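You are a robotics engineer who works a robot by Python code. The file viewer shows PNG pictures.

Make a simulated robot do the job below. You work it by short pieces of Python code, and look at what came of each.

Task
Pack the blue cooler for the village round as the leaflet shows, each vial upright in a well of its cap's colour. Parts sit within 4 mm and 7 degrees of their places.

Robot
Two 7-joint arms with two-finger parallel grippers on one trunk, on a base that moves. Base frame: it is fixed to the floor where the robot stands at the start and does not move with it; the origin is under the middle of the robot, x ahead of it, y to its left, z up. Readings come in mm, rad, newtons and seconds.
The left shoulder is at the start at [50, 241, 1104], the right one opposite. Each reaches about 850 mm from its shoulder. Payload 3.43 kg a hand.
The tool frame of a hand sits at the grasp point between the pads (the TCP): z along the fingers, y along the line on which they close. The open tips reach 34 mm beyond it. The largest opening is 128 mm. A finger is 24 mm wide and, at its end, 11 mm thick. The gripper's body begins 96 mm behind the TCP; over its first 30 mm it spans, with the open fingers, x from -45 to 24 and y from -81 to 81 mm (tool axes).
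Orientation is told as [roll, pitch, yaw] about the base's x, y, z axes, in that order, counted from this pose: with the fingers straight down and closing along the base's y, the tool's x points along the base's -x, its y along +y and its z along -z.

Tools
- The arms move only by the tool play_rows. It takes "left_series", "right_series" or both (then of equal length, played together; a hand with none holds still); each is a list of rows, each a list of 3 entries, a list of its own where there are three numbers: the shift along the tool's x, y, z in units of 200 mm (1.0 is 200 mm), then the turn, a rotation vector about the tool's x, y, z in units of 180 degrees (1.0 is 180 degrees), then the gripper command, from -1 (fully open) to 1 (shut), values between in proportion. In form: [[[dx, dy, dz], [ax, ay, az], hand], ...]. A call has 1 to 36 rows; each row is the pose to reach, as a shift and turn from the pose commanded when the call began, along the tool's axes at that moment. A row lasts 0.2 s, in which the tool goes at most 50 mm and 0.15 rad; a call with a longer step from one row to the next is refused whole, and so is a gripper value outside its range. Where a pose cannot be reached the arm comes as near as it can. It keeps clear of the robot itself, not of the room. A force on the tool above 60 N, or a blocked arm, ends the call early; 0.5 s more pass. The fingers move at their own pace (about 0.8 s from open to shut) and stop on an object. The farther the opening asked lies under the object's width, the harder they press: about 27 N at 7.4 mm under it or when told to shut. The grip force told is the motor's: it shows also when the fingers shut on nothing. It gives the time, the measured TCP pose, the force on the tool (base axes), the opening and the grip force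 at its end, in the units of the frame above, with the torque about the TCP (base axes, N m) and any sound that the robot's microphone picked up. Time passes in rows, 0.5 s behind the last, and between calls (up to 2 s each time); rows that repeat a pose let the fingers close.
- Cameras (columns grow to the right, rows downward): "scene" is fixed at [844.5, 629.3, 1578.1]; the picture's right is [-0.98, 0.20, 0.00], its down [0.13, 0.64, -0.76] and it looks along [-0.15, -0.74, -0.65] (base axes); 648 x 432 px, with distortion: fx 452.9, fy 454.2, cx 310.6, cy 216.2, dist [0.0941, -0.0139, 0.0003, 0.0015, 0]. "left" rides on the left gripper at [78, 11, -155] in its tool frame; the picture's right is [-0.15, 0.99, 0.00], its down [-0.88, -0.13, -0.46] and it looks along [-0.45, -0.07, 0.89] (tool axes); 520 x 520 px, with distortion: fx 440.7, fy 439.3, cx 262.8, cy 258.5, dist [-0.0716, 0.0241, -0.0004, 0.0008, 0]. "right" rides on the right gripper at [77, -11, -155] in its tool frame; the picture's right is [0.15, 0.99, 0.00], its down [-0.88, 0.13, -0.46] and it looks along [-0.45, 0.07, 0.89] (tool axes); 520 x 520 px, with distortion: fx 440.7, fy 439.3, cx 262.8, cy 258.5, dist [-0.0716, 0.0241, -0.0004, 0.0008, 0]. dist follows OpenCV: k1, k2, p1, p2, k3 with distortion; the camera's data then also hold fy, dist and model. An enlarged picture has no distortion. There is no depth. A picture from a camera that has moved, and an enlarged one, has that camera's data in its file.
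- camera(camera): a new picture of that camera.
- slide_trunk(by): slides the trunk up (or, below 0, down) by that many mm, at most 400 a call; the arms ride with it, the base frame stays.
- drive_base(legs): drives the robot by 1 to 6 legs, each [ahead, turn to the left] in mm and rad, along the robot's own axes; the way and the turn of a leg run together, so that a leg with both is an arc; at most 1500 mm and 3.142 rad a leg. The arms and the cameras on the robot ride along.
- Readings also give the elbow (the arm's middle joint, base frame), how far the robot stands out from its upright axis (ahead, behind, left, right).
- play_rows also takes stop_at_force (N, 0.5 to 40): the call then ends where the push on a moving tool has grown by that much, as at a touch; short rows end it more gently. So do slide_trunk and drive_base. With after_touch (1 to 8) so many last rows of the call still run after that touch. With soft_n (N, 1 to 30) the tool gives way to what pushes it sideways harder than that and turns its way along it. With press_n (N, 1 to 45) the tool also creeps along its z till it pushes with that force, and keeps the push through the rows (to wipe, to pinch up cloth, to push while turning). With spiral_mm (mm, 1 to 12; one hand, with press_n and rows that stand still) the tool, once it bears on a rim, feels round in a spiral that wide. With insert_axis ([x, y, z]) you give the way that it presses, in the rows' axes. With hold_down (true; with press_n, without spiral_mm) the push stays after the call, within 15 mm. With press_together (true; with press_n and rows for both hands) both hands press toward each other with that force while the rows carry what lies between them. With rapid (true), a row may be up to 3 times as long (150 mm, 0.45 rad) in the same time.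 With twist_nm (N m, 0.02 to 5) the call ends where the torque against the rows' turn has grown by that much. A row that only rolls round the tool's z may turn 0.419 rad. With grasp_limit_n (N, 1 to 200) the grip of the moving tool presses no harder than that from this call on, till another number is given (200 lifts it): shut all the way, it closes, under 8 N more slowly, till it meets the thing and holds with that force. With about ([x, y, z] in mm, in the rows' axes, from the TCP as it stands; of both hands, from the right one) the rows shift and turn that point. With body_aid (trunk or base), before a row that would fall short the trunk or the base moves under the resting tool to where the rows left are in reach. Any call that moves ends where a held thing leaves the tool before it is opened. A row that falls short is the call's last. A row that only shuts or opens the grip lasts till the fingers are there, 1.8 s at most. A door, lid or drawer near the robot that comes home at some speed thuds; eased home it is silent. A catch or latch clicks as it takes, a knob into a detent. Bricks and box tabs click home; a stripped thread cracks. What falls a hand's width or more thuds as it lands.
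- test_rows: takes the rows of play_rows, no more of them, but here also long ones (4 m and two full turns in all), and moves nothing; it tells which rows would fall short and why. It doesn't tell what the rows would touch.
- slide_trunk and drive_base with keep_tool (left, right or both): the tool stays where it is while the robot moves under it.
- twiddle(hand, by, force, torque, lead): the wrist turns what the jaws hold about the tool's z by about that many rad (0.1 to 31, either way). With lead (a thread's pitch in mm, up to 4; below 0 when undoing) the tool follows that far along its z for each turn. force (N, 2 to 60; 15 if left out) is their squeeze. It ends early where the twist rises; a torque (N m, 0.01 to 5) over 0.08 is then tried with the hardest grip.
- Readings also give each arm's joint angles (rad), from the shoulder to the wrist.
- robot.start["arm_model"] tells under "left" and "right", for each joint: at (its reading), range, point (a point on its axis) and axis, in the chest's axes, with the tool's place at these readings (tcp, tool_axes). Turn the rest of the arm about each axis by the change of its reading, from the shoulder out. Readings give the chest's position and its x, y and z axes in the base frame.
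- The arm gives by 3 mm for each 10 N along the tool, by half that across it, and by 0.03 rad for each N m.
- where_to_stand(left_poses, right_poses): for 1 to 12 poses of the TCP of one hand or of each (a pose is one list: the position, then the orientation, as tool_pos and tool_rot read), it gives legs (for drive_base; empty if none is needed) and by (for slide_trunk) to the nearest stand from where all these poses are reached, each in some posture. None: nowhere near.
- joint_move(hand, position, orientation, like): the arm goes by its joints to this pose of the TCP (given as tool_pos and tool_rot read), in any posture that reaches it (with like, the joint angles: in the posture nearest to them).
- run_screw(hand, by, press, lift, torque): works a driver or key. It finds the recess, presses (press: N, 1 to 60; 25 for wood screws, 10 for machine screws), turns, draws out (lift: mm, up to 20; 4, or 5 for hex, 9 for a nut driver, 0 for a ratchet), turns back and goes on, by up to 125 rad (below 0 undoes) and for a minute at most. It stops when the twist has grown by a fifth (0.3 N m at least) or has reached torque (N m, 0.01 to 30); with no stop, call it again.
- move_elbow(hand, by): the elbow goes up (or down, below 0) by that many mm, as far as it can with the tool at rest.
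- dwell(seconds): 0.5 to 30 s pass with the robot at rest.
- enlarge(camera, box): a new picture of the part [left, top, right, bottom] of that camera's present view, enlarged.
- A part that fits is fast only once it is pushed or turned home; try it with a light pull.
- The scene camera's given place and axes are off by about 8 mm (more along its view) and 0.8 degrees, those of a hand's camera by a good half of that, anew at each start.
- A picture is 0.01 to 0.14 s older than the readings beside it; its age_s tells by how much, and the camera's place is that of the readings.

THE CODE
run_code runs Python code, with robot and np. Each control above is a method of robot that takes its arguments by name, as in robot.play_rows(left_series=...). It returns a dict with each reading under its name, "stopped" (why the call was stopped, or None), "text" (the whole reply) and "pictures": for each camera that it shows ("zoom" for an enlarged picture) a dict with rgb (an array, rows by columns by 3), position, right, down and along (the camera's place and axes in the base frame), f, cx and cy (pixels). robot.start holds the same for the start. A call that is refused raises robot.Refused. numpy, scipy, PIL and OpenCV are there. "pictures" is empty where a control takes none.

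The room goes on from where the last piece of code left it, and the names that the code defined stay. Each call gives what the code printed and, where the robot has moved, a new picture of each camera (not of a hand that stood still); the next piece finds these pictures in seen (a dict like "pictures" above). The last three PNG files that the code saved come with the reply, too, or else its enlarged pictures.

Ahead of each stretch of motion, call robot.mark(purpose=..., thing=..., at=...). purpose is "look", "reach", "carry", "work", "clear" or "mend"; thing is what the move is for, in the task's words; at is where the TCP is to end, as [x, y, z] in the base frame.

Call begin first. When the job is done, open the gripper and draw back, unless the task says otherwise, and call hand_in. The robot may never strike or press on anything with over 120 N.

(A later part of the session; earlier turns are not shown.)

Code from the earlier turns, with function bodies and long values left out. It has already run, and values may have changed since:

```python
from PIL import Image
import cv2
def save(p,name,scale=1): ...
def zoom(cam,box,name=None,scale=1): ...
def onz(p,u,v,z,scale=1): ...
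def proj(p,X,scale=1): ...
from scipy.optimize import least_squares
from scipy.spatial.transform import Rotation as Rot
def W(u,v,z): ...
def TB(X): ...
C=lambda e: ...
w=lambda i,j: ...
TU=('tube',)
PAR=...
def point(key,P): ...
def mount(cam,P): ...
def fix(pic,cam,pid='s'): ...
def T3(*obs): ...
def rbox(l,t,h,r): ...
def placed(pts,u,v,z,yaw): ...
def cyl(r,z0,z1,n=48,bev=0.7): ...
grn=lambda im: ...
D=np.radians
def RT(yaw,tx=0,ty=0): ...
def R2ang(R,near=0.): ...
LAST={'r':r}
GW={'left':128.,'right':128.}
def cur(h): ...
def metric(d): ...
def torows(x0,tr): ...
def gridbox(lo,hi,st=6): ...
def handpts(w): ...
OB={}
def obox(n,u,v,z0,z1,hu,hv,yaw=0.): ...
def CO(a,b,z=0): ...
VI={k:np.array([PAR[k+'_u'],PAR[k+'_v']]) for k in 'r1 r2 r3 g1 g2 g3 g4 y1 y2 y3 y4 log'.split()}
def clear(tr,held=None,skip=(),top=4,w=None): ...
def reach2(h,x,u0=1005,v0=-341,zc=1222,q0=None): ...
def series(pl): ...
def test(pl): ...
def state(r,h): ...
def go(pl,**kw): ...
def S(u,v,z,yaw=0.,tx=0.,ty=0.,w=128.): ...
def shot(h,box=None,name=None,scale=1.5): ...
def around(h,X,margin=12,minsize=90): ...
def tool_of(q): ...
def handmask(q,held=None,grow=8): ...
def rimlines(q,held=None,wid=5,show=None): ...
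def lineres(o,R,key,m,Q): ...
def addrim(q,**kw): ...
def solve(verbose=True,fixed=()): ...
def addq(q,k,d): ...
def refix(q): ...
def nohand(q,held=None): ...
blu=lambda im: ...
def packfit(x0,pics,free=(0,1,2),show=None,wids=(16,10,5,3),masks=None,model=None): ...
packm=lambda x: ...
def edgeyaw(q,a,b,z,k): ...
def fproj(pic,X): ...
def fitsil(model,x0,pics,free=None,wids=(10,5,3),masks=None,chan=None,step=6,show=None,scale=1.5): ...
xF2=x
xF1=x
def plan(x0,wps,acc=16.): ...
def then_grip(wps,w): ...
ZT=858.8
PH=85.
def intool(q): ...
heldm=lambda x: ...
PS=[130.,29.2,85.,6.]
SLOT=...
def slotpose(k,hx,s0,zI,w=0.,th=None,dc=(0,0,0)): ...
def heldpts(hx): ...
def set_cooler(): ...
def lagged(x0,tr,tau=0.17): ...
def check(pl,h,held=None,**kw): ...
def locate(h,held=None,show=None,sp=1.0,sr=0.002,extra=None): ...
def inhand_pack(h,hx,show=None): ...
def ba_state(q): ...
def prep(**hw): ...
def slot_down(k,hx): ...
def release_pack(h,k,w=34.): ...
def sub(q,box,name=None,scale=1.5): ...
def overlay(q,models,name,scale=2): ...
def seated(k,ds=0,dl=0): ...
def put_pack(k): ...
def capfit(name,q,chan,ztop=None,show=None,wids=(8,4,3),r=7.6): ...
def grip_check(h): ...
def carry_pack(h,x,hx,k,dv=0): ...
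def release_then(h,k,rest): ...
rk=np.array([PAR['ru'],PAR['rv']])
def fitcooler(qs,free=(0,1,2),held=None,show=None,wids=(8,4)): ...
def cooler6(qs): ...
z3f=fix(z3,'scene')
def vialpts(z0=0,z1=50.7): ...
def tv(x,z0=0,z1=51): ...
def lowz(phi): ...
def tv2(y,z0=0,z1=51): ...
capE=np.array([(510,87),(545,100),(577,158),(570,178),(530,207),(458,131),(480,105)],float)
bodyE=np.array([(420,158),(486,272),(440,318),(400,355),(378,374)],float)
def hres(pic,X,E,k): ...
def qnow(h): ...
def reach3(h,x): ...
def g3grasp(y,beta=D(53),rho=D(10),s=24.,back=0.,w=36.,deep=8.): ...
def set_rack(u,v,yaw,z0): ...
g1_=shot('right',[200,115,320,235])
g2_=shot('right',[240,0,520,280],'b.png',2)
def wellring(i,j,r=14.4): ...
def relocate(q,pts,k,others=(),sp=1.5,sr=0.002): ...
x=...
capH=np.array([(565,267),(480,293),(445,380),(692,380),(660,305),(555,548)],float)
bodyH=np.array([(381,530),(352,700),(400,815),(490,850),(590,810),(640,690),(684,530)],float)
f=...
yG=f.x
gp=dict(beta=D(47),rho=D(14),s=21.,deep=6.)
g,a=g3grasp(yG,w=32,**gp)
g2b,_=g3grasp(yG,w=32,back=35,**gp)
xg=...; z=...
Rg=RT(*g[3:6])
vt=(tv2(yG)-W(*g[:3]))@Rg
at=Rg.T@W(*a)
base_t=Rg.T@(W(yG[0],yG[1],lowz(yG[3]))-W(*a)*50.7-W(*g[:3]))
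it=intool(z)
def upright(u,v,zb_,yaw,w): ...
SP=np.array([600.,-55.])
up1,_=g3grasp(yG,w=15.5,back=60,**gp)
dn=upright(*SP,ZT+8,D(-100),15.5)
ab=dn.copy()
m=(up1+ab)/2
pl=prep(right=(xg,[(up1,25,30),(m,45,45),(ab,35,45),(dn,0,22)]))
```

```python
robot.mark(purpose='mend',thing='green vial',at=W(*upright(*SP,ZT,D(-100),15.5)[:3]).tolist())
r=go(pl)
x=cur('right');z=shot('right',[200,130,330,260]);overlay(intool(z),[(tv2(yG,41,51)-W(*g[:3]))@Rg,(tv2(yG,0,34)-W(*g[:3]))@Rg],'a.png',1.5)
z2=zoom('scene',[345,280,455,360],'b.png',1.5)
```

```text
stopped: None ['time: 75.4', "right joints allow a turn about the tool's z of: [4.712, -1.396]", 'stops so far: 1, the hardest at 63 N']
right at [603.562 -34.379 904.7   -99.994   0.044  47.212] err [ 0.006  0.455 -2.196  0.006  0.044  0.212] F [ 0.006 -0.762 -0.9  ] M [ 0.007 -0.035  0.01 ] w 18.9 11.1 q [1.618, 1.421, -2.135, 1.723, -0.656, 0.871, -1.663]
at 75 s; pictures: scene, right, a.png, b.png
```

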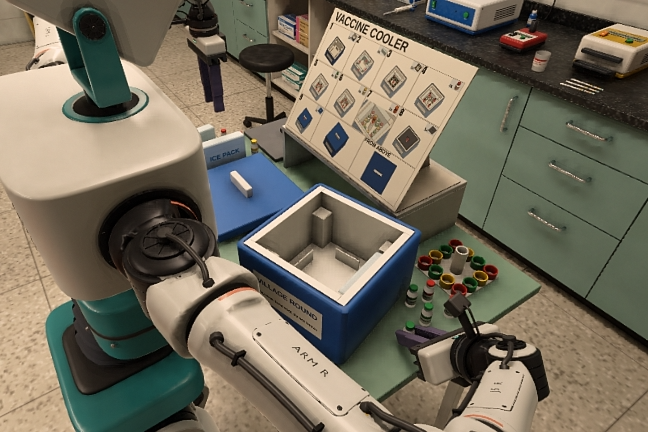

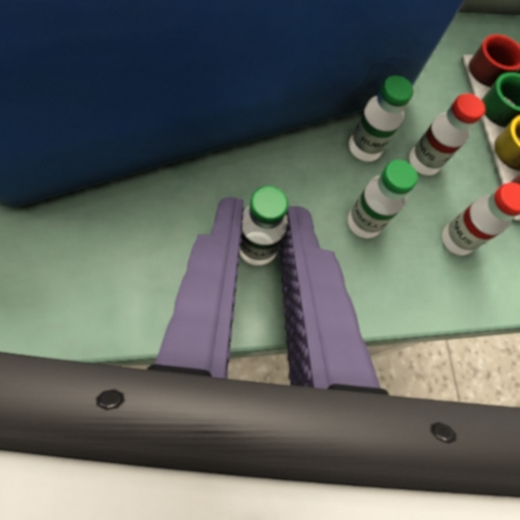

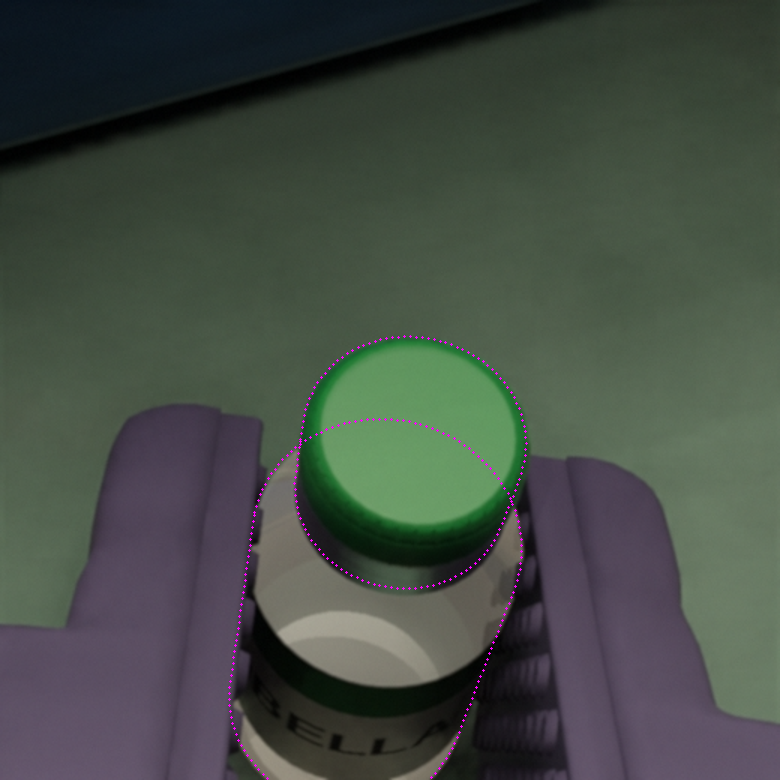

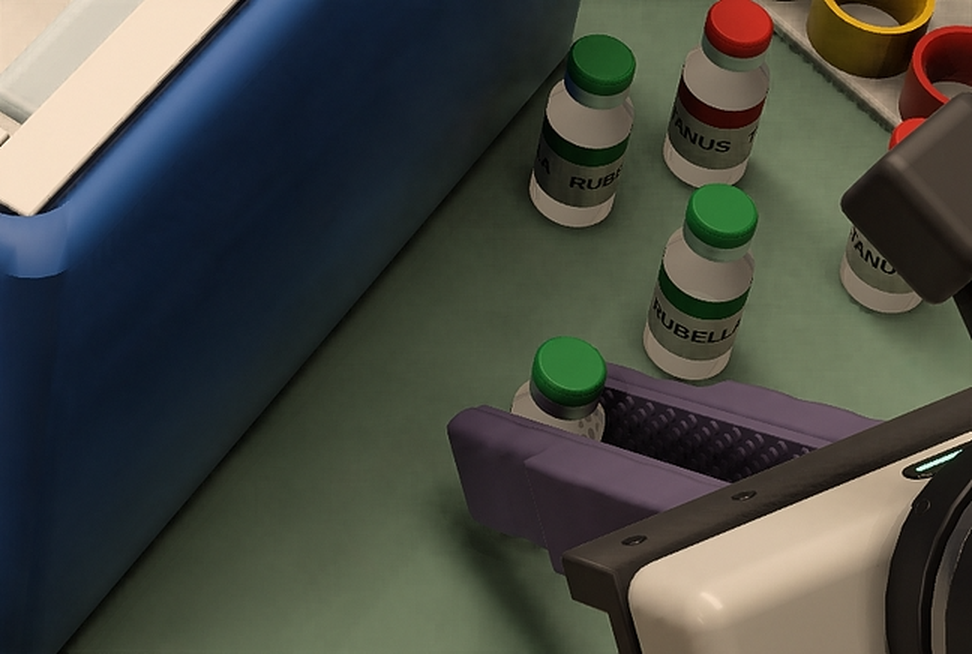

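```python
C2=[fix(zoom('scene',b),'scene') for b in ([235,175,430,320],[235,205,343,277],[280,175,388,247],[325,205,433,277],[285,250,393,322])]
fitcooler(C2[1:],wids=(6,3));cooler6(C2[1:])
for k in 'RF': put_pack(k)
overlay(C2[0],[seated('R'),seated('F')],'a.png',1.6)
d=x.copy();d[2]-=10
pl=prep(right=(x,[(d,0,2.5)]));r=go(pl,stop_at_force=2.5)
```

```text
cooler [ 648.95  -232.574    0.3   1009.238] 17.20425709149665 [4, 4, 4, 4] rms 0.25
shift mm, turn mrad [ 0.126  0.173  0.232 -2.213 -0.033  0.444] rms 0.15327546818977208
stopped: stopped in row 5 (right hand): the force on the tool changed by as much as was asked; the commanded pose now lies on the row's line, as far along as the tool got ['time: 76.8', "right joints allow a turn about the tool's z of: [4.712, -1.396]", 'stops so far: 1, the hardest at 63 N', "stopped in row 5 (right hand): the force on the tool changed by as much as was asked; the commanded pose now lies on the row's line, as far along as the tool got"]
right at [602.667 -35.738 901.7   -99.904   0.     47.04 ] err [-0.947 -0.668  7.03   0.141 -0.033 -0.194] F [-0.077 -0.184  0.6  ] M [-0.001 -0.054  0.02 ] w 18.9 10.5 q [1.606, 1.415, -2.135, 1.719, -0.651, 0.862, -1.674]
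at 77 s; pictures: scene, right, a.png
```

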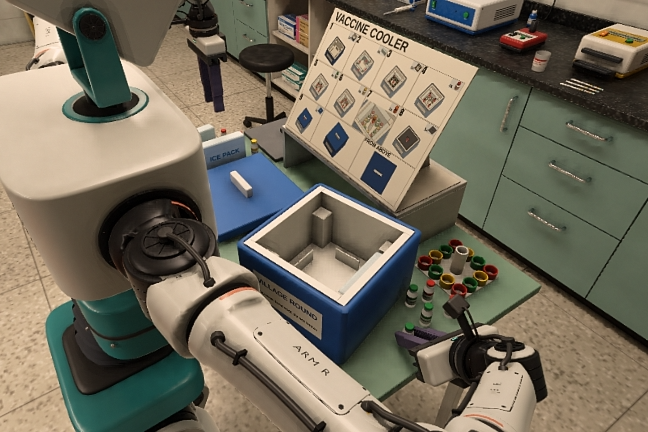

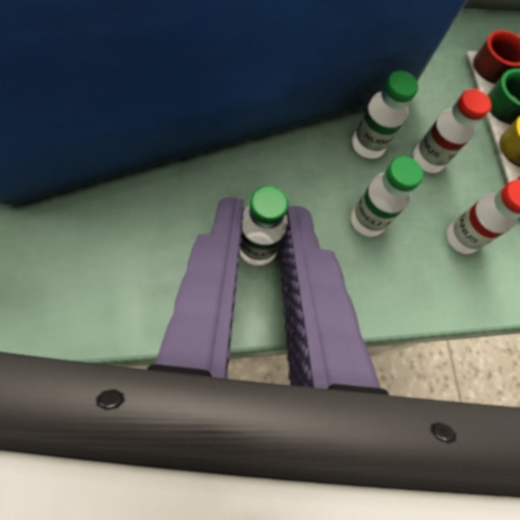

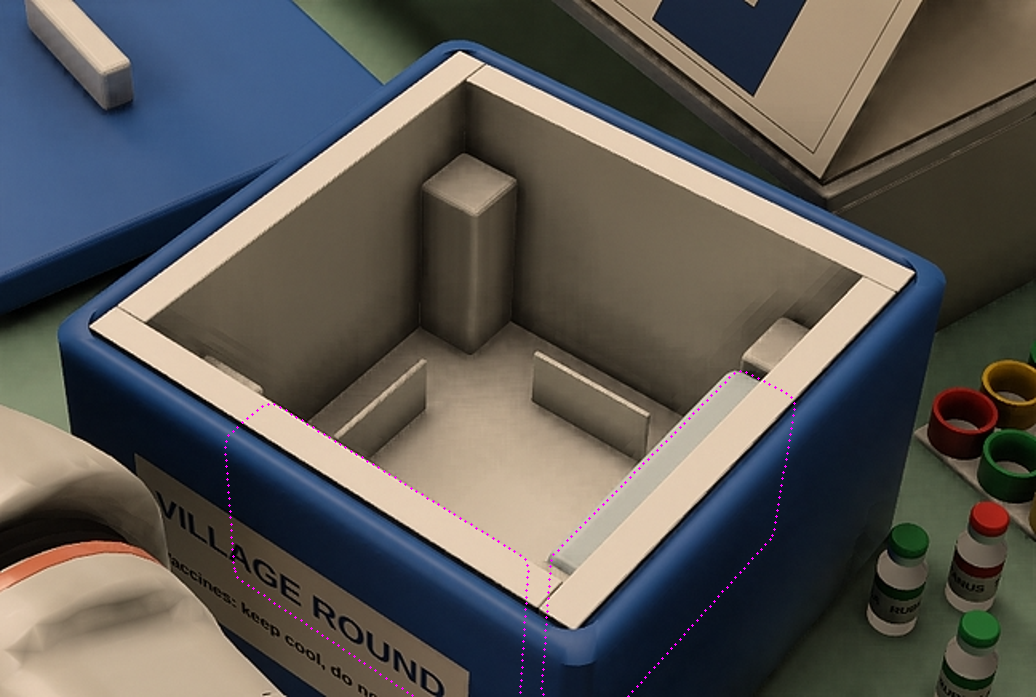

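```python
x=cur('right');zs=fix(zoom('scene',[380,300,455,350]),'scene');zh=shot('right',[210,140,450,300])
def cap3(name,pics,chan,uv0=None,wids=(10,5,3),show=None):
    u0=VI[name] if uv0 is None else uv0
    return fitsil(lambda x:cyl(7.6,x[2]-4.5,x[2])+W(x[0],x[1],0),[*u0,909.5],pics,wids=wids,chan=chan,step=3,show=show,scale=1)
print('g1',VI['g1'],cap3('g1',[zs,zh],grn))
print('g3',cap3('g3',[zs,zh],grn,SP,show='a.png'))
```

```text
g1 [538.496 -67.713] (array([541.271, -65.263, 913.443]), 0.4667823147695742, 102)
g3 (array([599.473, -53.493, 909.167]), 0.5782459015595691, 90)
at 77 s; pictures: a.png
```

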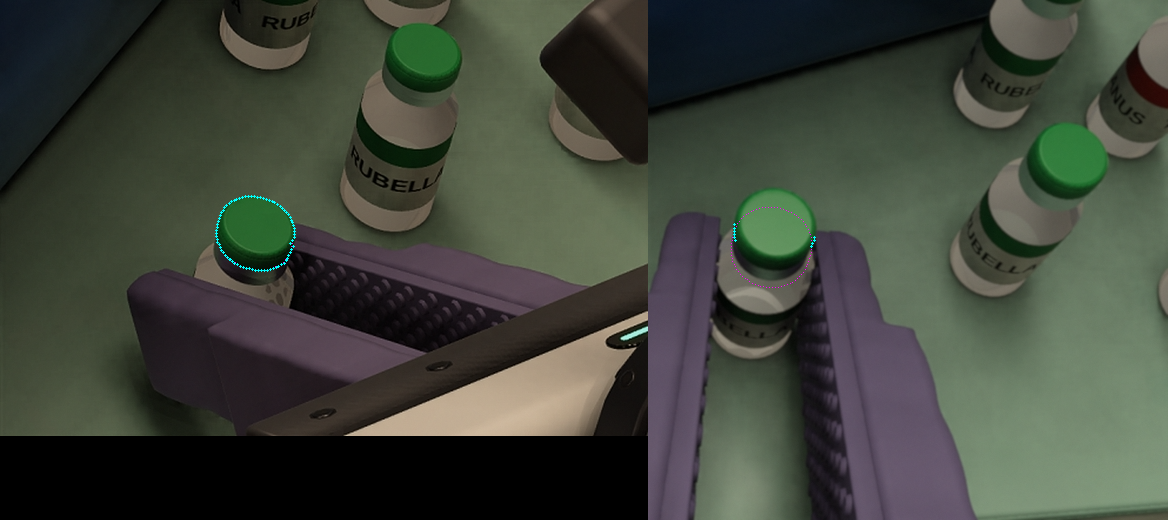

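```python
print('g3',T3((zs,256,226,1),(zh,128,222,1)),'g1',T3((zs,424.5,50,1),(zh,421,153,1)))
xx=relocate(zh,[(W(*VI['g1'],909.5),(421,153)),(W(*VI['g1'],ZT),(343,261)),(W(*VI['g2'],ZT),(343,96))][:1],1)
print('g3',T3((zs,256,226,1),(zh,128,222,1)),xx[:3]+TB(RT(*xx[3:6])@base_t))
Xs=onz(zs,256,226,909.5);print(TB(Xs),TB(onz(zs,424.5,50,909.5)))
```

```text
g3 (array([598.639, -55.785, 908.404]), array([1.8, 1.8])) g1 (array([543.406, -64.481, 918.172]), array([1.7, 1.7]))
relocate [ 0.56   2.999 -1.03 ] [ 0.064 -0.08  -0.171] rms 0.09
g3 (array([599.077, -54.153, 908.173]), array([0.2, 0.2])) [599.607 -53.272 860.107]
[599.992 -53.29  909.5  ] [538.687 -66.999 909.5  ]
at 77 s; pictures: none, as the robot has not moved
```

```python
def setgrip(h,w):
    r=robot.play_rows(**{h+'_series':[[[0,0,0],[0,0,0],float(1-w/64)]]});LAST['r']=r;GW[h]=w
    print('grip',r['time'],r['stopped'],r[h+'_grip_width'],r[h+'_grasp_force'],'F',TB(r[h+'_contact_force']),[l for l in r['text'].split('\n') if 'sound' in l or 'hear' in l]);return r
r=setgrip('right',44)
x=cur('right');zt=TB(RT(*x[3:6])[:,2]);b=x.copy();b[:3]-=zt*40;b[2]+=25
VI['g3']=np.array([599.8,-53.5]);obox('g3',*VI['g3'],ZT,909.5,10,10)
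pl=prep(right=(x,[(b,25,25),(S(520,-40,1020,D(-140),0,D(20),w=44),60,45),(S(rk[0],rk[1],1010,D(-172),w=44),0,40)]));check(pl,'right',top=6);test(pl)
```

```text
grip 77.3 None 43.7 0.1 F [ 0.33  -0.247  0.7  ] []
right [('g3', (10.1, 1, 'hand')), ('table', (11.2, 0, 'hand')), ('g1', (15.8, 0, 'hand')), ('board', (27.2, 39, 'hand')), ('wallR', (32.9, 40, 'hand')), ('wallB', (38.4, 68, 'hand'))]
rows 17 | every row is in reach
at 77 s; pictures: scene, right
```

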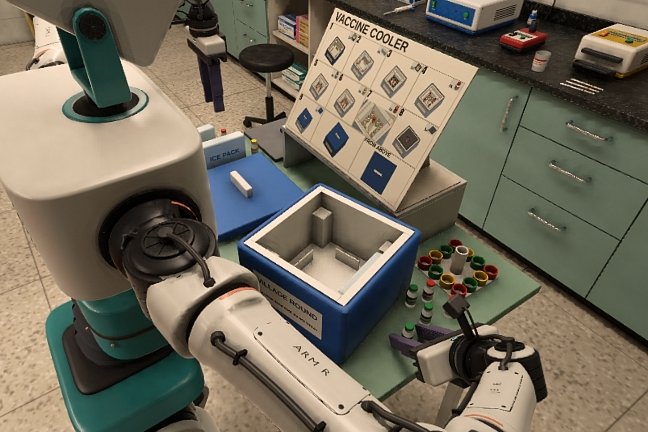

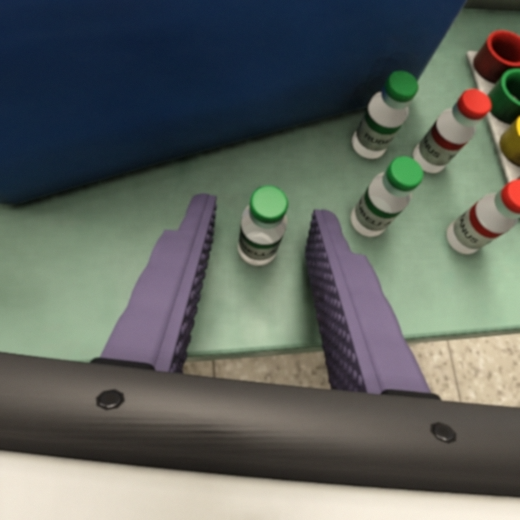

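```python
robot.mark(purpose='clear',thing='green vial',at=W(rk[0],rk[1],1010).tolist())
r=go(pl)
xl=cur('left');print(xl);zl=shot('left',[150,0,450,300])
xF2n,e,n=packfit([*xF2[:3],*PS],[zl],wids=(5,4,3));print(xF2,xF2n,e)
xF1n,e,n=packfit([*xF1[:3],*PS],[zl],wids=(5,4,3));print(xF1n,e)
z=shot('left',[290,160,430,300],'a.png',1.5)
```

```text
stopped: None ['time: 81.3', "right joints allow a turn about the tool's z of: [2.793, -3.316]", 'stops so far: 1, the hardest at 63 N']
right at [ 390.078 -125.079 1010.1   -172.097    0.172   -0.057] err [ 0.271  1.211  0.1   -0.097  0.172 -0.057] F [ 0.146 -0.17   0.1  ] M [ 0.009 -0.004 -0.01 ] w 43.7 0.0 q [1.77, 0.393, -1.936, 0.918, -1.244, 1.461, 0.346]
[ 632.04  -761.793 1076.792   -0.052    0.002    0.001   55.   ]
[ 628.131 -765.724    0.013  130.492   29.244   83.455    5.949] [ 628.048 -765.635    0.012  130.      29.2     85.       6.   ] 0.23861106364937967
[ 679.855 -839.288    0.137  130.      29.2     85.       6.   ] 0.24716308495095518
at 81 s; pictures: scene, right, a.png
```

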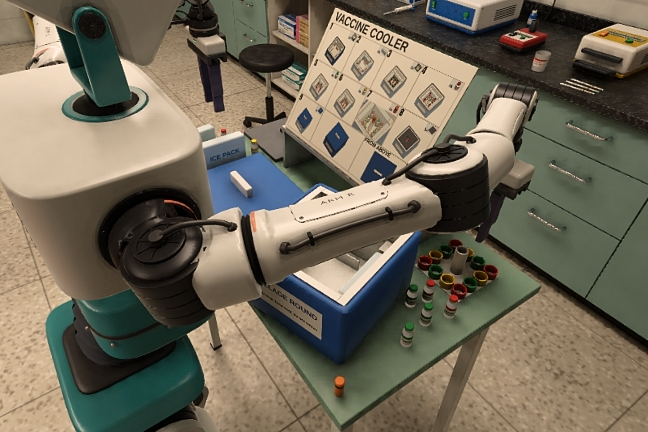

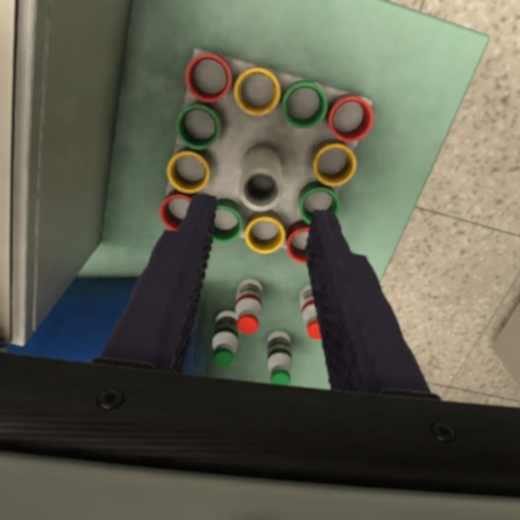

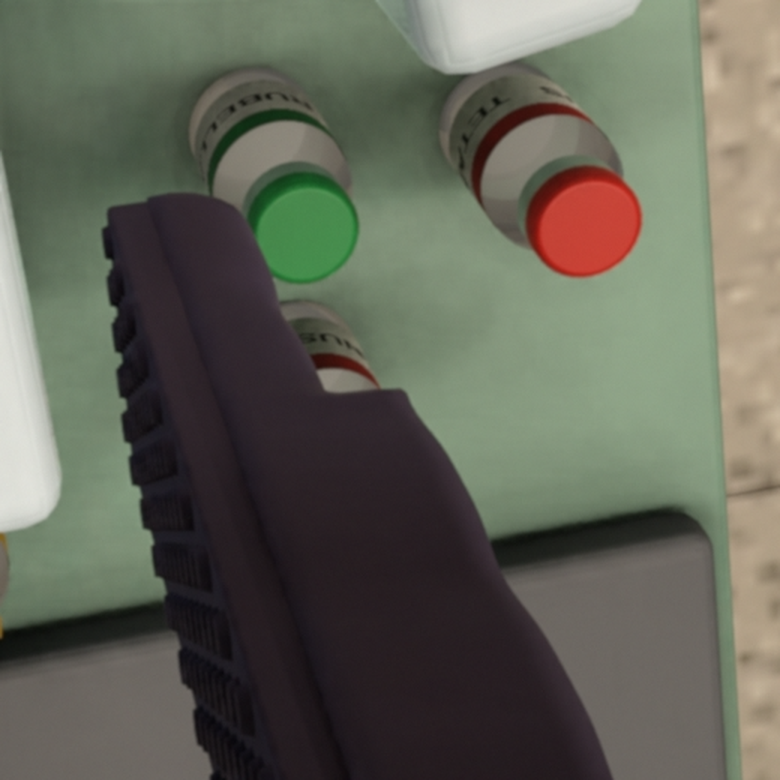

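```python
xF2,xF1=xF2n,xF1n;G=14.;zg=ZT+PH-G+34;GW['left']=50.
robot.mark(purpose='reach',thing='ice pack',at=W(xF2[0],xF2[1],zg).tolist())
pl=prep(left=(xl,then_grip([(S(xF2[0],xF2[1],zg+45,xF2[2],w=50),20,35),(S(xF2[0],xF2[1],zg+8,xF2[2],w=50),0,25),(S(xF2[0],xF2[1],zg,xF2[2],w=50),0,6)],0)))
print(clear(pl['left'][1][:-1]));r=go(pl)
x,hx2=grip_check('left')
```

```text
[('packF2', (10.3, 4, 'hand')), ('g4', (28.1, 6, 'hand')), ('packF1', (28.4, 6, 'hand')), ('lid', (39.9, 6, 'hand'))]
stopped: None ['time: 83.9', "left joints allow a turn about the tool's z of: [0.349, -5.585]", 'stops so far: 1, the hardest at 63 N']
left at [ 627.581 -764.25   963.4      0.775    0.      -0.115] err [-0.467  1.385 -0.4    0.086  0.    -0.115] F [-0.985 -0.021  0.2  ] M [ 0.032 -0.002 -0.02 ] w 28.4 27.0 q [1.983, 1.422, -2.096, 1.941, -1.559, 1.438, -2.639]
[ 628.528 -764.439  963.212    0.013   -0.001   -0.002    0.   ] 61.91225497302537 [-0.223  0.039 61.147  0.     0.    -0.001] 0.2415852059988879 115
at 84 s; pictures: scene, left, b.png
```

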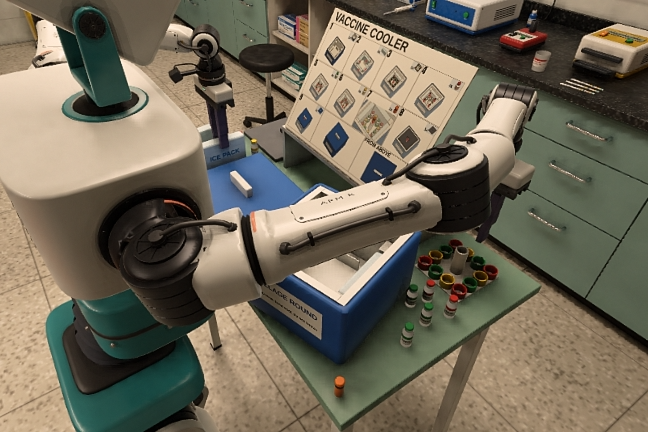

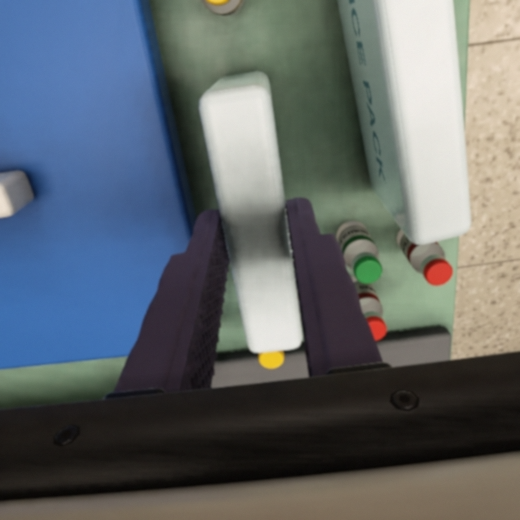

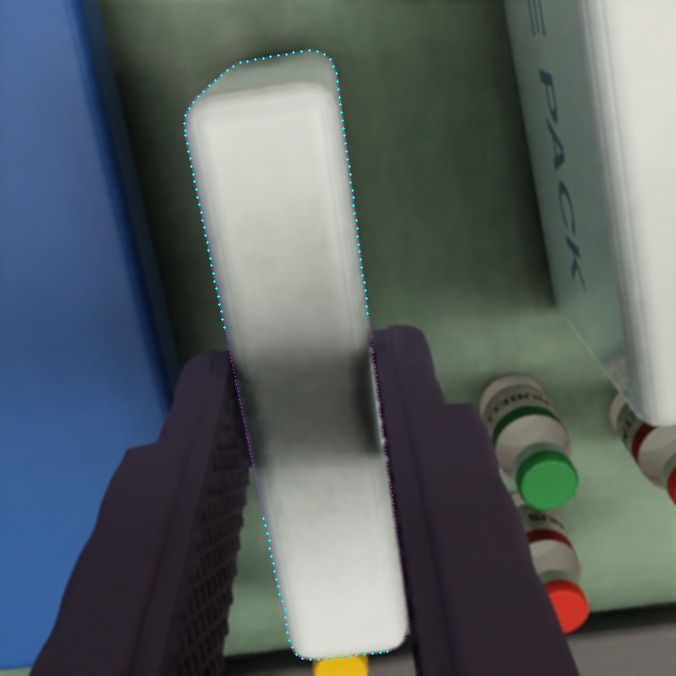

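```python
TH=D(10.7);del OB['packF2']
zr4=shot('left',[330,230,470,370])
def carry_far(h,x,hx,k):
    n=SLOT[k][0];nn=CO(*n)-CO(0,0);hov=slotpose(k,hx,8,984);top=hov.copy();top[2]=1156;top[:3]-=nn*10
    m=top.copy();m[:2]=[(x[0]+top[0])/2,-500];m[3:6]=x[3:6]+(top[3:6]-x[3:6])*0.6
    return prep(**{h:(x,[(S(x[0],x[1],1075,x[3],w=0),60,40),(m,80,45),(top,32,45),(hov,0,22)])})
pl=carry_far('left',x,hx2,'L');check(pl,'left',heldpts(hx2),w=28.4,skip=['table'],top=6);test(pl)
print(TB(LAST['r']['right_elbow']))
```

```text
left [('wallL', (7.9, 43, 'held')), ('inF', (15.0, 43, 'held')), ('post1-1', (15.9, 38, 'held')), ('post-1-1', (15.9, 38, 'held')), ('y3', (19.0, 48, 'held')), ('lid', (21.7, 49, 'held'))]
rows 19 | every row is in reach
[ 660.958   -2.494 1271.6  ]
at 84 s; pictures: scene, 187_zoom.png
```

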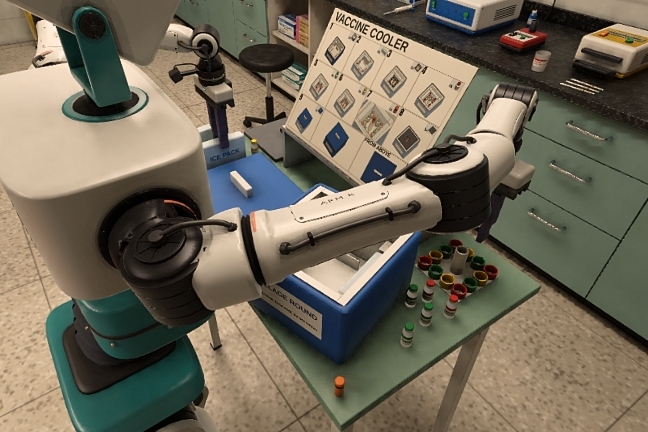

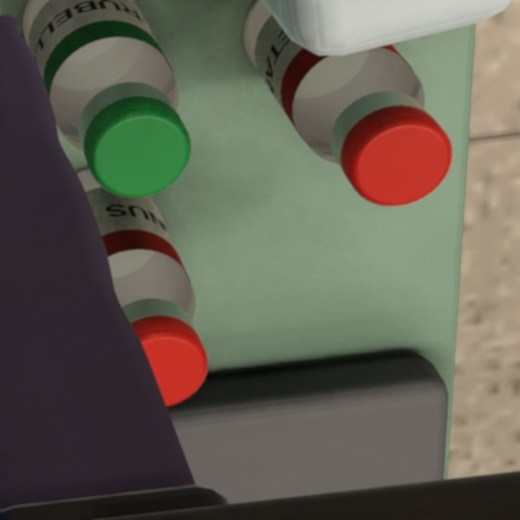

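```python
for k,uv in dict(r3=(399,162),g4=(139,153),r4=(162,367)).items(): print(k,VI[k],TB(onz(zr4,*uv,909.5)))
VI['r4']=TB(onz(zr4,162,367,909.5))[:2];obox('r4',*VI['r4'],ZT,909.5,10,10)
robot.mark(purpose='carry',thing='ice pack',at=W(*slotpose('L',hx2,1,899)[:3]).tolist())
r=go(pl)
x,q=locate('left',heldpts(hx2),show='a.png',sp=2)
z=shot('left',[115,50,425,360]);overlay(intool(z),[heldm(np.r_[hx2,PS])],'b.png',1.6)
def ribmarks(q,name,scale=2):
    im=np.array(Image.fromarray(q['rgb'].astype(np.uint8)).resize((int(q['rgb'].shape[1]*scale),int(q['rgb'].shape[0]*scale)),Image.BICUBIC))
    for a in('L','-L'):
        for b in('ri+rt/2','-ri-rt/2'):
            for e_ in(f'{a},{b},zb',f'{b},{a},zb'):
                uv=proj(q,point(C(e_),PAR),scale)[0]
                if np.abs(uv).max()<3000: cv2.circle(im,tuple(int(round(v)) for v in uv),2,(255,0,0),-1)
    Image.fromarray(im).save(name)
ribmarks(q,'c.png')
```

```text
r3 [ 580.111 -859.963] [ 579.526 -859.029  909.5  ]
g4 [ 588.228 -818.283] [ 586.377 -819.953  909.5  ]
r4 [ 545.63  -823.652] [ 546.135 -822.67   909.5  ]
stopped: None ['time: 88.1', "left joints allow a turn about the tool's z of: [1.745, -1.92]", 'stops so far: 1, the hardest at 63 N']
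left at [ 664.91  -287.603 1089.9     17.099  -10.6      0.058] err [-1.02  -0.944  1.351 -0.036  0.1    0.045] F [-0.393 -0.161 -3.4  ] M [ 0.018 -0.008 -0.01 ] w 28.4 27.0 q [2.159, -0.098, -1.836, 1.539, -0.918, 1.496, -1.386]
locate left lines 4 rms 0.02 shift [-0.5  0.8 -0.5] [ 0.  0. -0.] -> [ 665.  -287.1 1089.4]
at 88 s; pictures: scene, left, a.png, b.png, c.png
```

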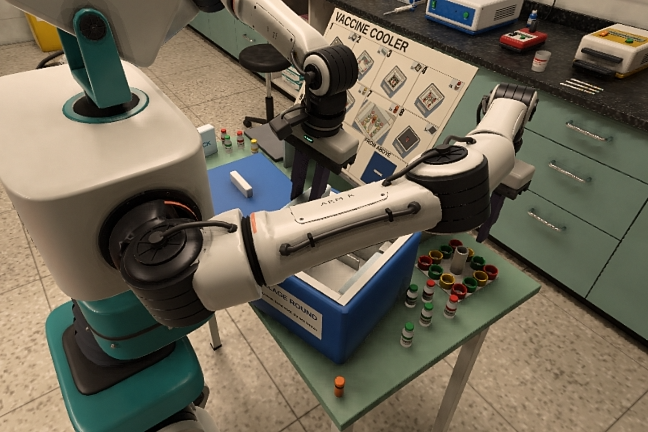

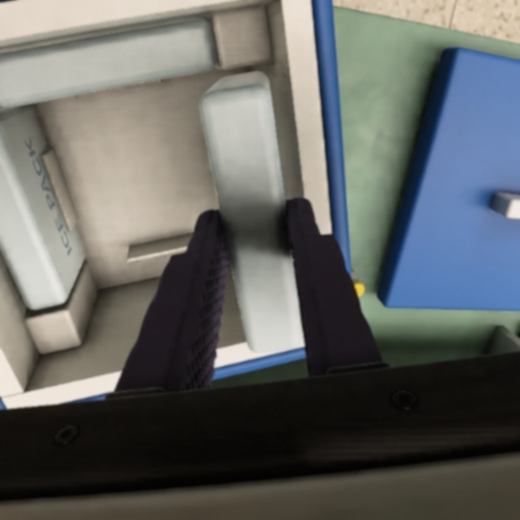

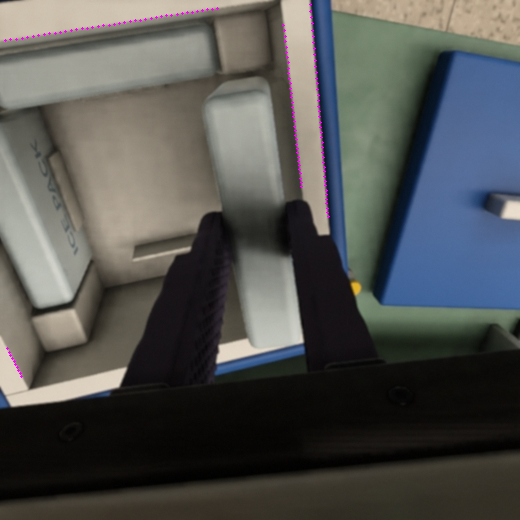

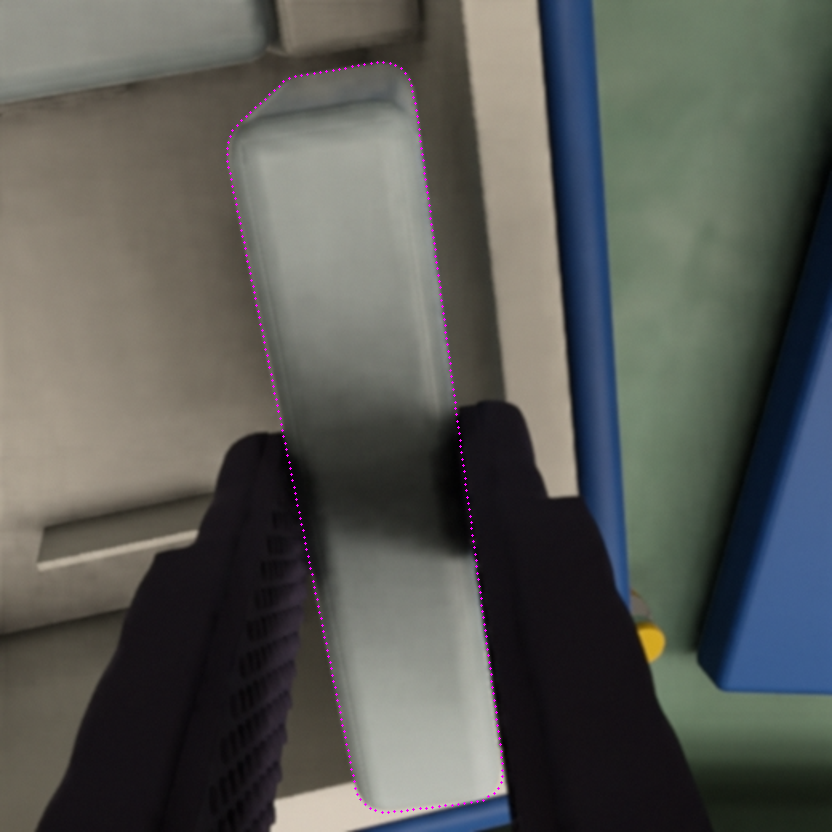

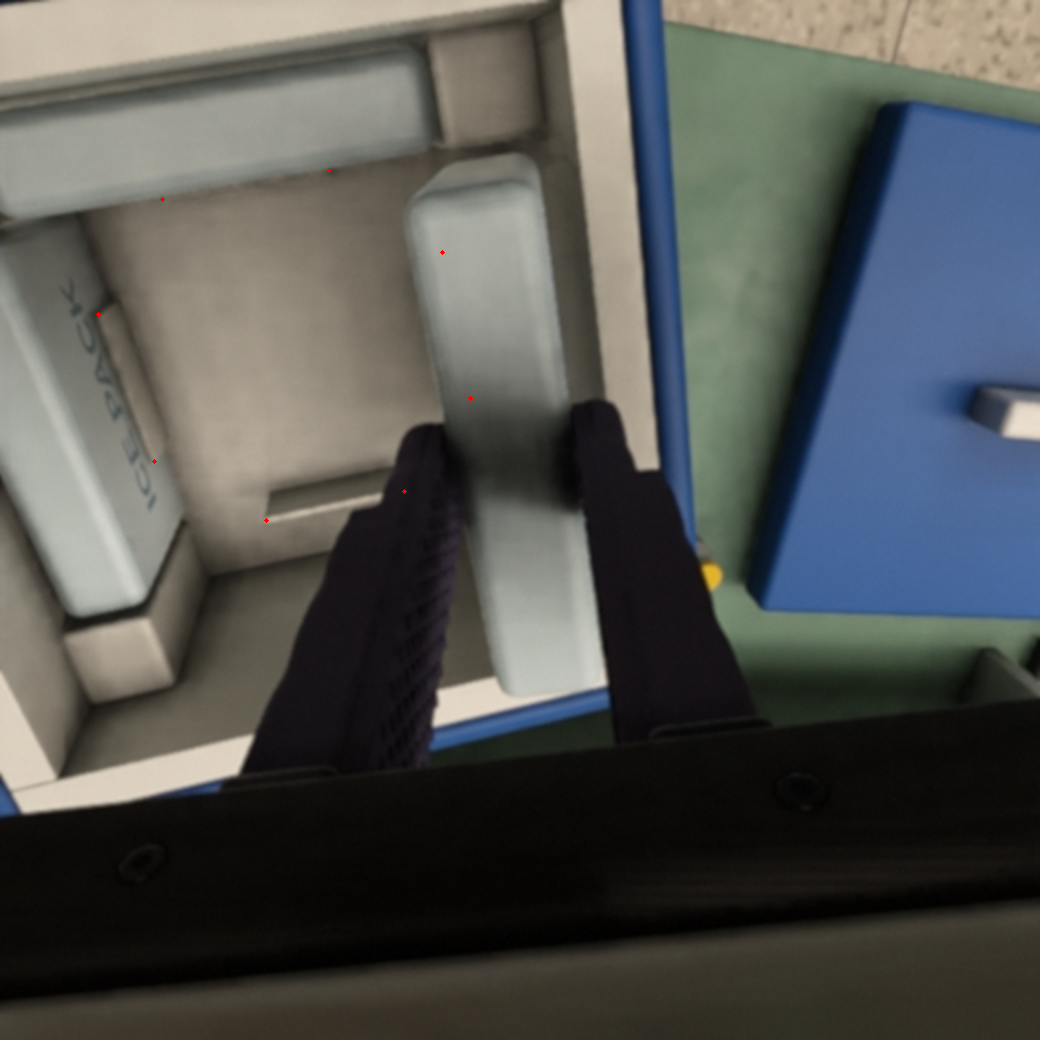

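```python
z=sub(q,[110,0,300,130]);overlay(z,[seated('F'),placed(rbox(31,31,0.1,0.04),*CO(82.8,-82.8)[:2],PAR['zp'],PAR['cyaw'])],'a.png')
z2=sub(q,[0,0,150,150]);overlay(z2,[seated('F'),seated('R')],'b.png')
z3=sub(q,[0,200,150,350]);overlay(z3,[seated('R')],'c.png')
```

```text
at 88 s; pictures: a.png, b.png, c.png
```

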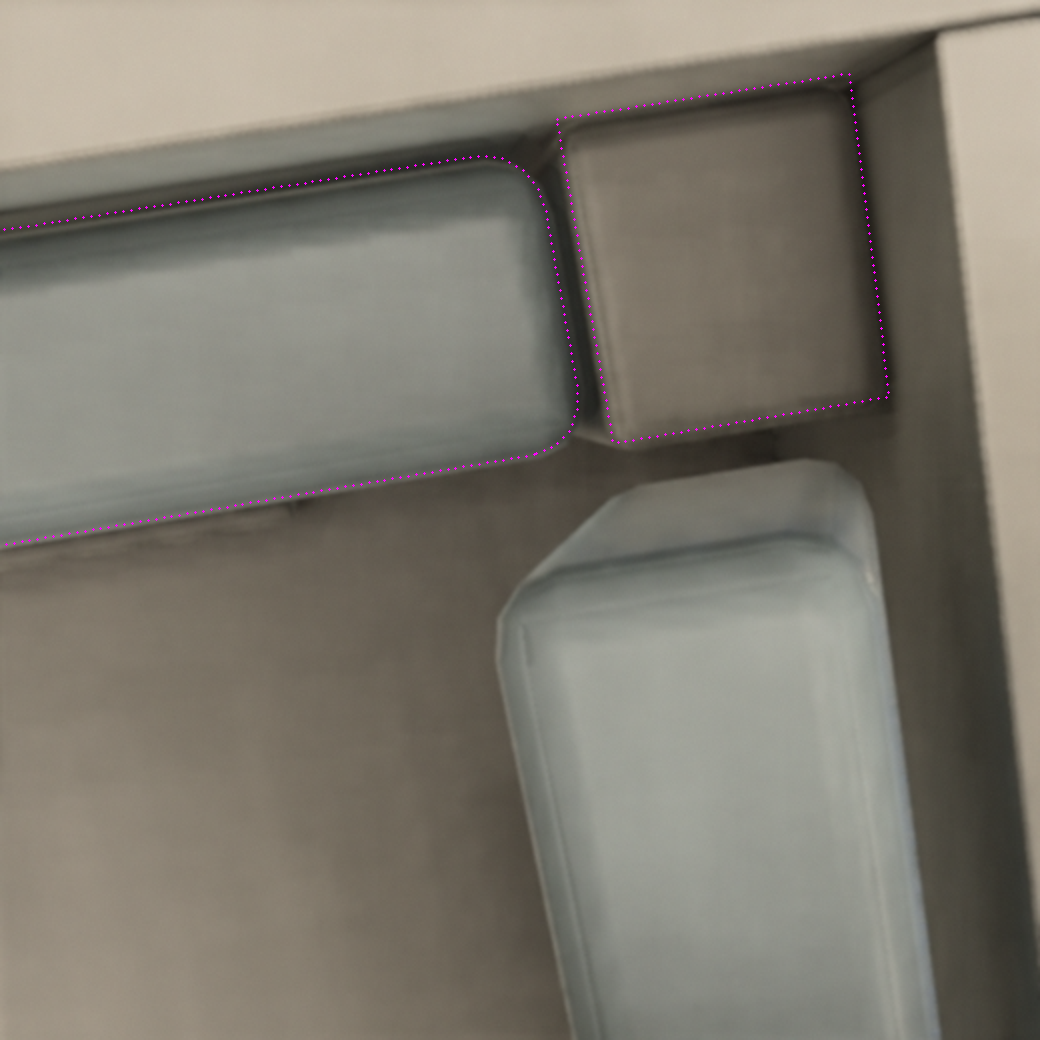

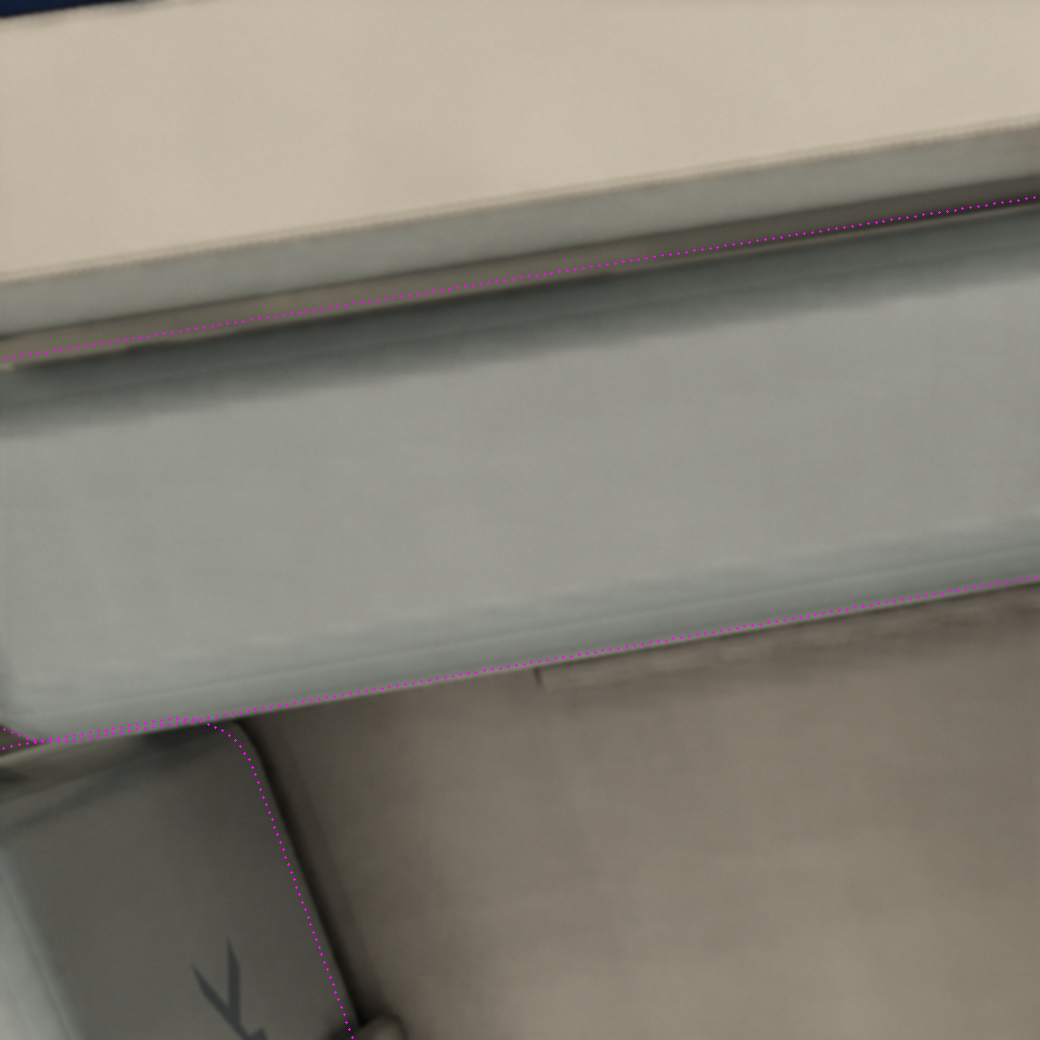

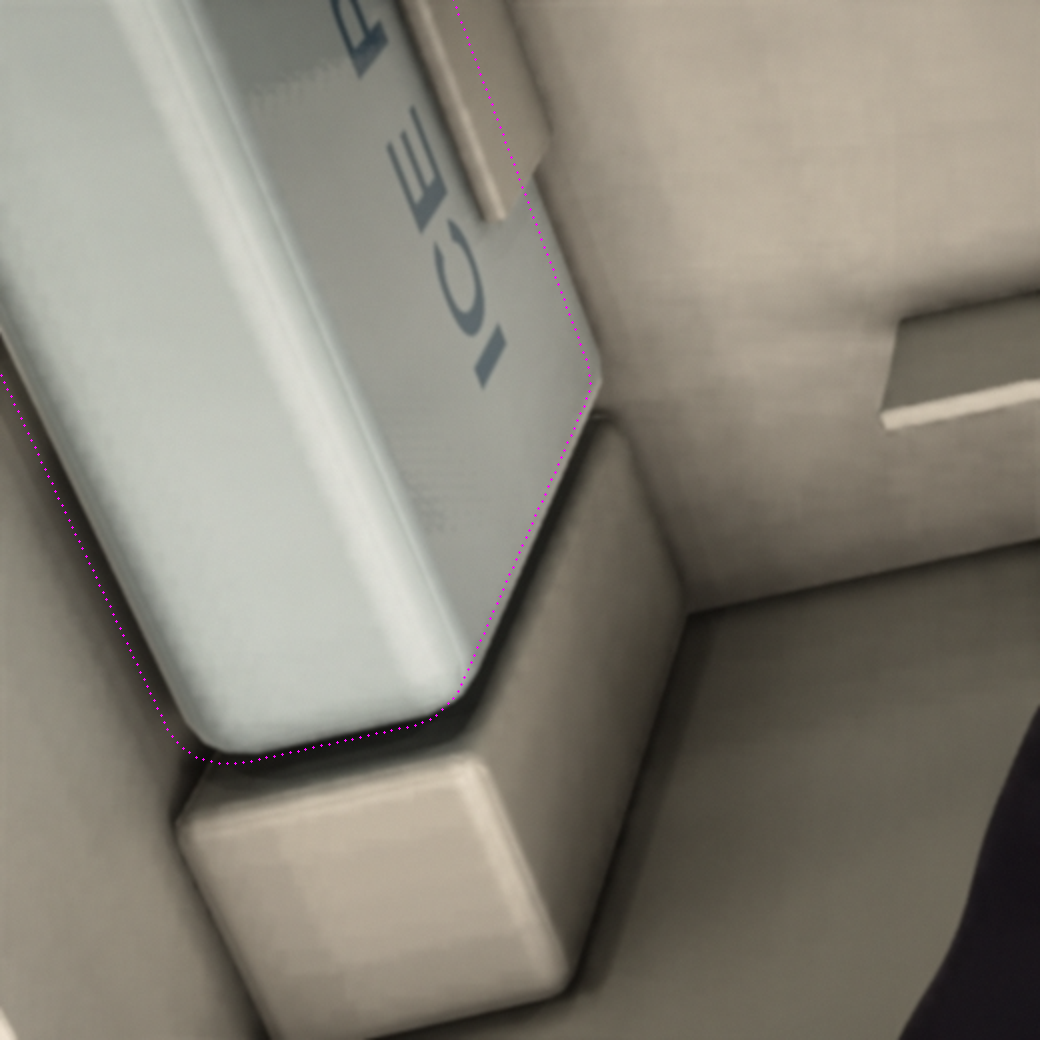

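```python
zb=PAR['zb']
def slot_down(k,hx): return [(slotpose(k,hx,6,976),5,10),(slotpose(k,hx,2.0,zb+7),8,12),(slotpose(k,hx,1.9,zb),3,6),(slotpose(k,hx,0.8,zb-13.5),0,5)]
pl=prep(left=(x,slot_down('L',hx2)));tr=pl['left'][1];print(clear(tr,heldpts(hx2),w=28.4,top=6),clear(tr[-1:],w=34,top=1))
r=go(pl,stop_at_force=5)
if r['stopped'] is None:
    b4=robot.camera(camera='left')['pictures']['left'];save(b4,'a.png')
    r=setgrip('left',34)
```

```text
[('wallL', (0.7, 9, 'held')), ('ribL', (1.4, 9, 'held')), ('post1-1', (2.0, 9, 'held')), ('post-1-1', (2.0, 9, 'held')), ('inF', (2.9, 9, 'held')), ('floor', (14.8, 9, 'held'))] [('wallL', (0.5, 0, 'hand'))]
stopped: None ['time: 92.0', "left joints allow a turn about the tool's z of: [1.745, -1.396]", 'stops so far: 1, the hardest at 63 N']
left at [ 669.765 -293.868 1004.9     17.099  -10.6      0.058] err [ 1.705 -0.331  1.242 -0.036  0.1    0.045] F [ 0.068 -0.354 -2.8  ] M [-0.013 -0.005  0.   ] w 28.4 27.1 q [2.051, -0.131, -1.969, 1.627, -1.021, 1.311, -1.326]
grip 92.9 None 33.4 0.0 F [-0.577 -0.083 -0.1  ] []
at 93 s; pictures: scene, left, a.png
```

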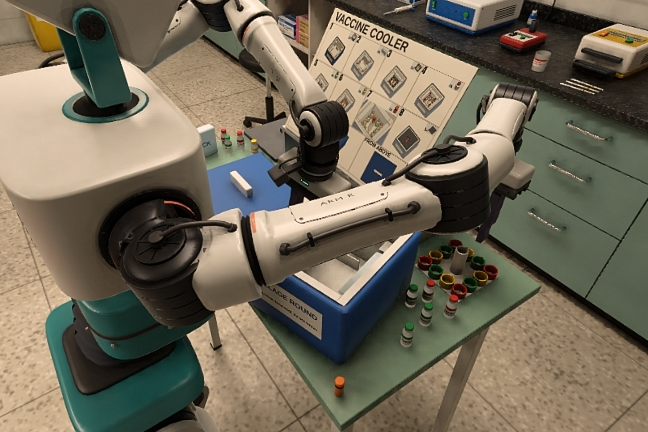

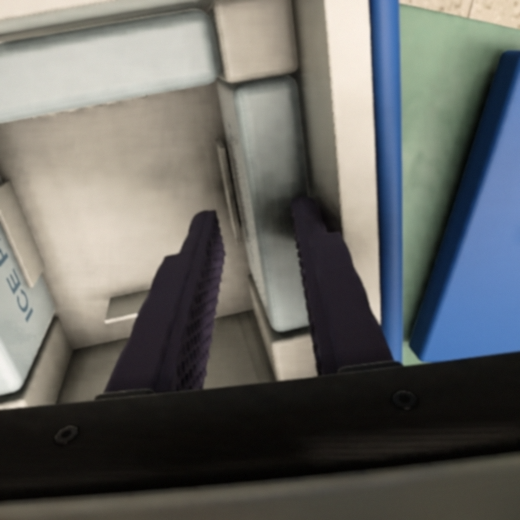

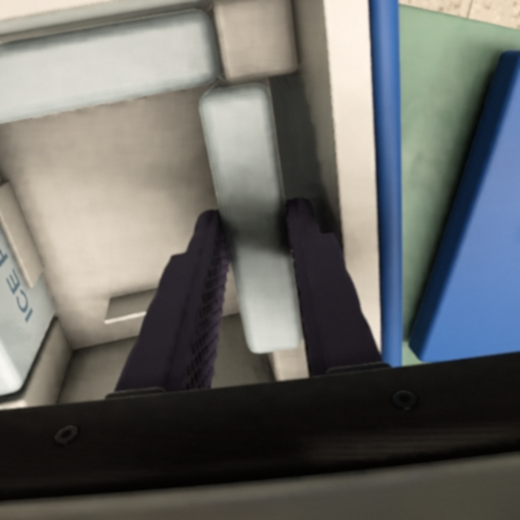

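```python
put_pack('L');x=cur('left');zt=TB(RT(*x[3:6])[:,2]);b=x.copy();b[:3]-=zt*95;b[3:6]=x[3:6]
pl=prep(left=(x,[(b,35,35),(S(680,-760,1100,xF1[2],w=50),70,45),(S(xF1[0],xF1[1],1030,xF1[2],w=50),0,35)]));check(pl,'left',top=5);test(pl)
robot.mark(purpose='reach',thing='ice pack',at=W(xF1[0],xF1[1],zg).tolist())
r=go(pl)
x=cur('left');z=shot('left',[150,40,400,290]);xF1,e,n=packfit([*xF1[:3],*PS],[z],wids=(8,4,3),show='a.png');print(xF1,e)
zv=shot('left',[120,220,360,400],'b.png')
```

```text
left [('wallL', (-0.3, 0, 'hand')), ('inL', (5.0, 44, 'hand')), ('packF1', (53.2, 43, 'hand')), ('post1-1', (53.9, 44, 'hand')), ('inF', (54.5, 46, 'hand'))]
rows 19 | every row is in reach
stopped: None ['time: 97.1', "left joints allow a turn about the tool's z of: [0.175, -5.76]", 'stops so far: 1, the hardest at 63 N']
left at [ 678.026 -839.188 1030.5      7.823   -0.       0.057] err [-1.828  0.1    0.5   -0.026 -0.     0.057] F [ 0.815 -0.125 -0.2  ] M [-0.017 -0.015 -0.01 ] w 49.4 0.1 q [2.21, 1.669, -2.018, 1.913, -1.56, 1.77, -2.759]
[ 680.393 -839.615    0.138  130.      29.2     85.       6.   ] 0.01787716124561456
at 97 s; pictures: scene, left, a.png, b.png
```

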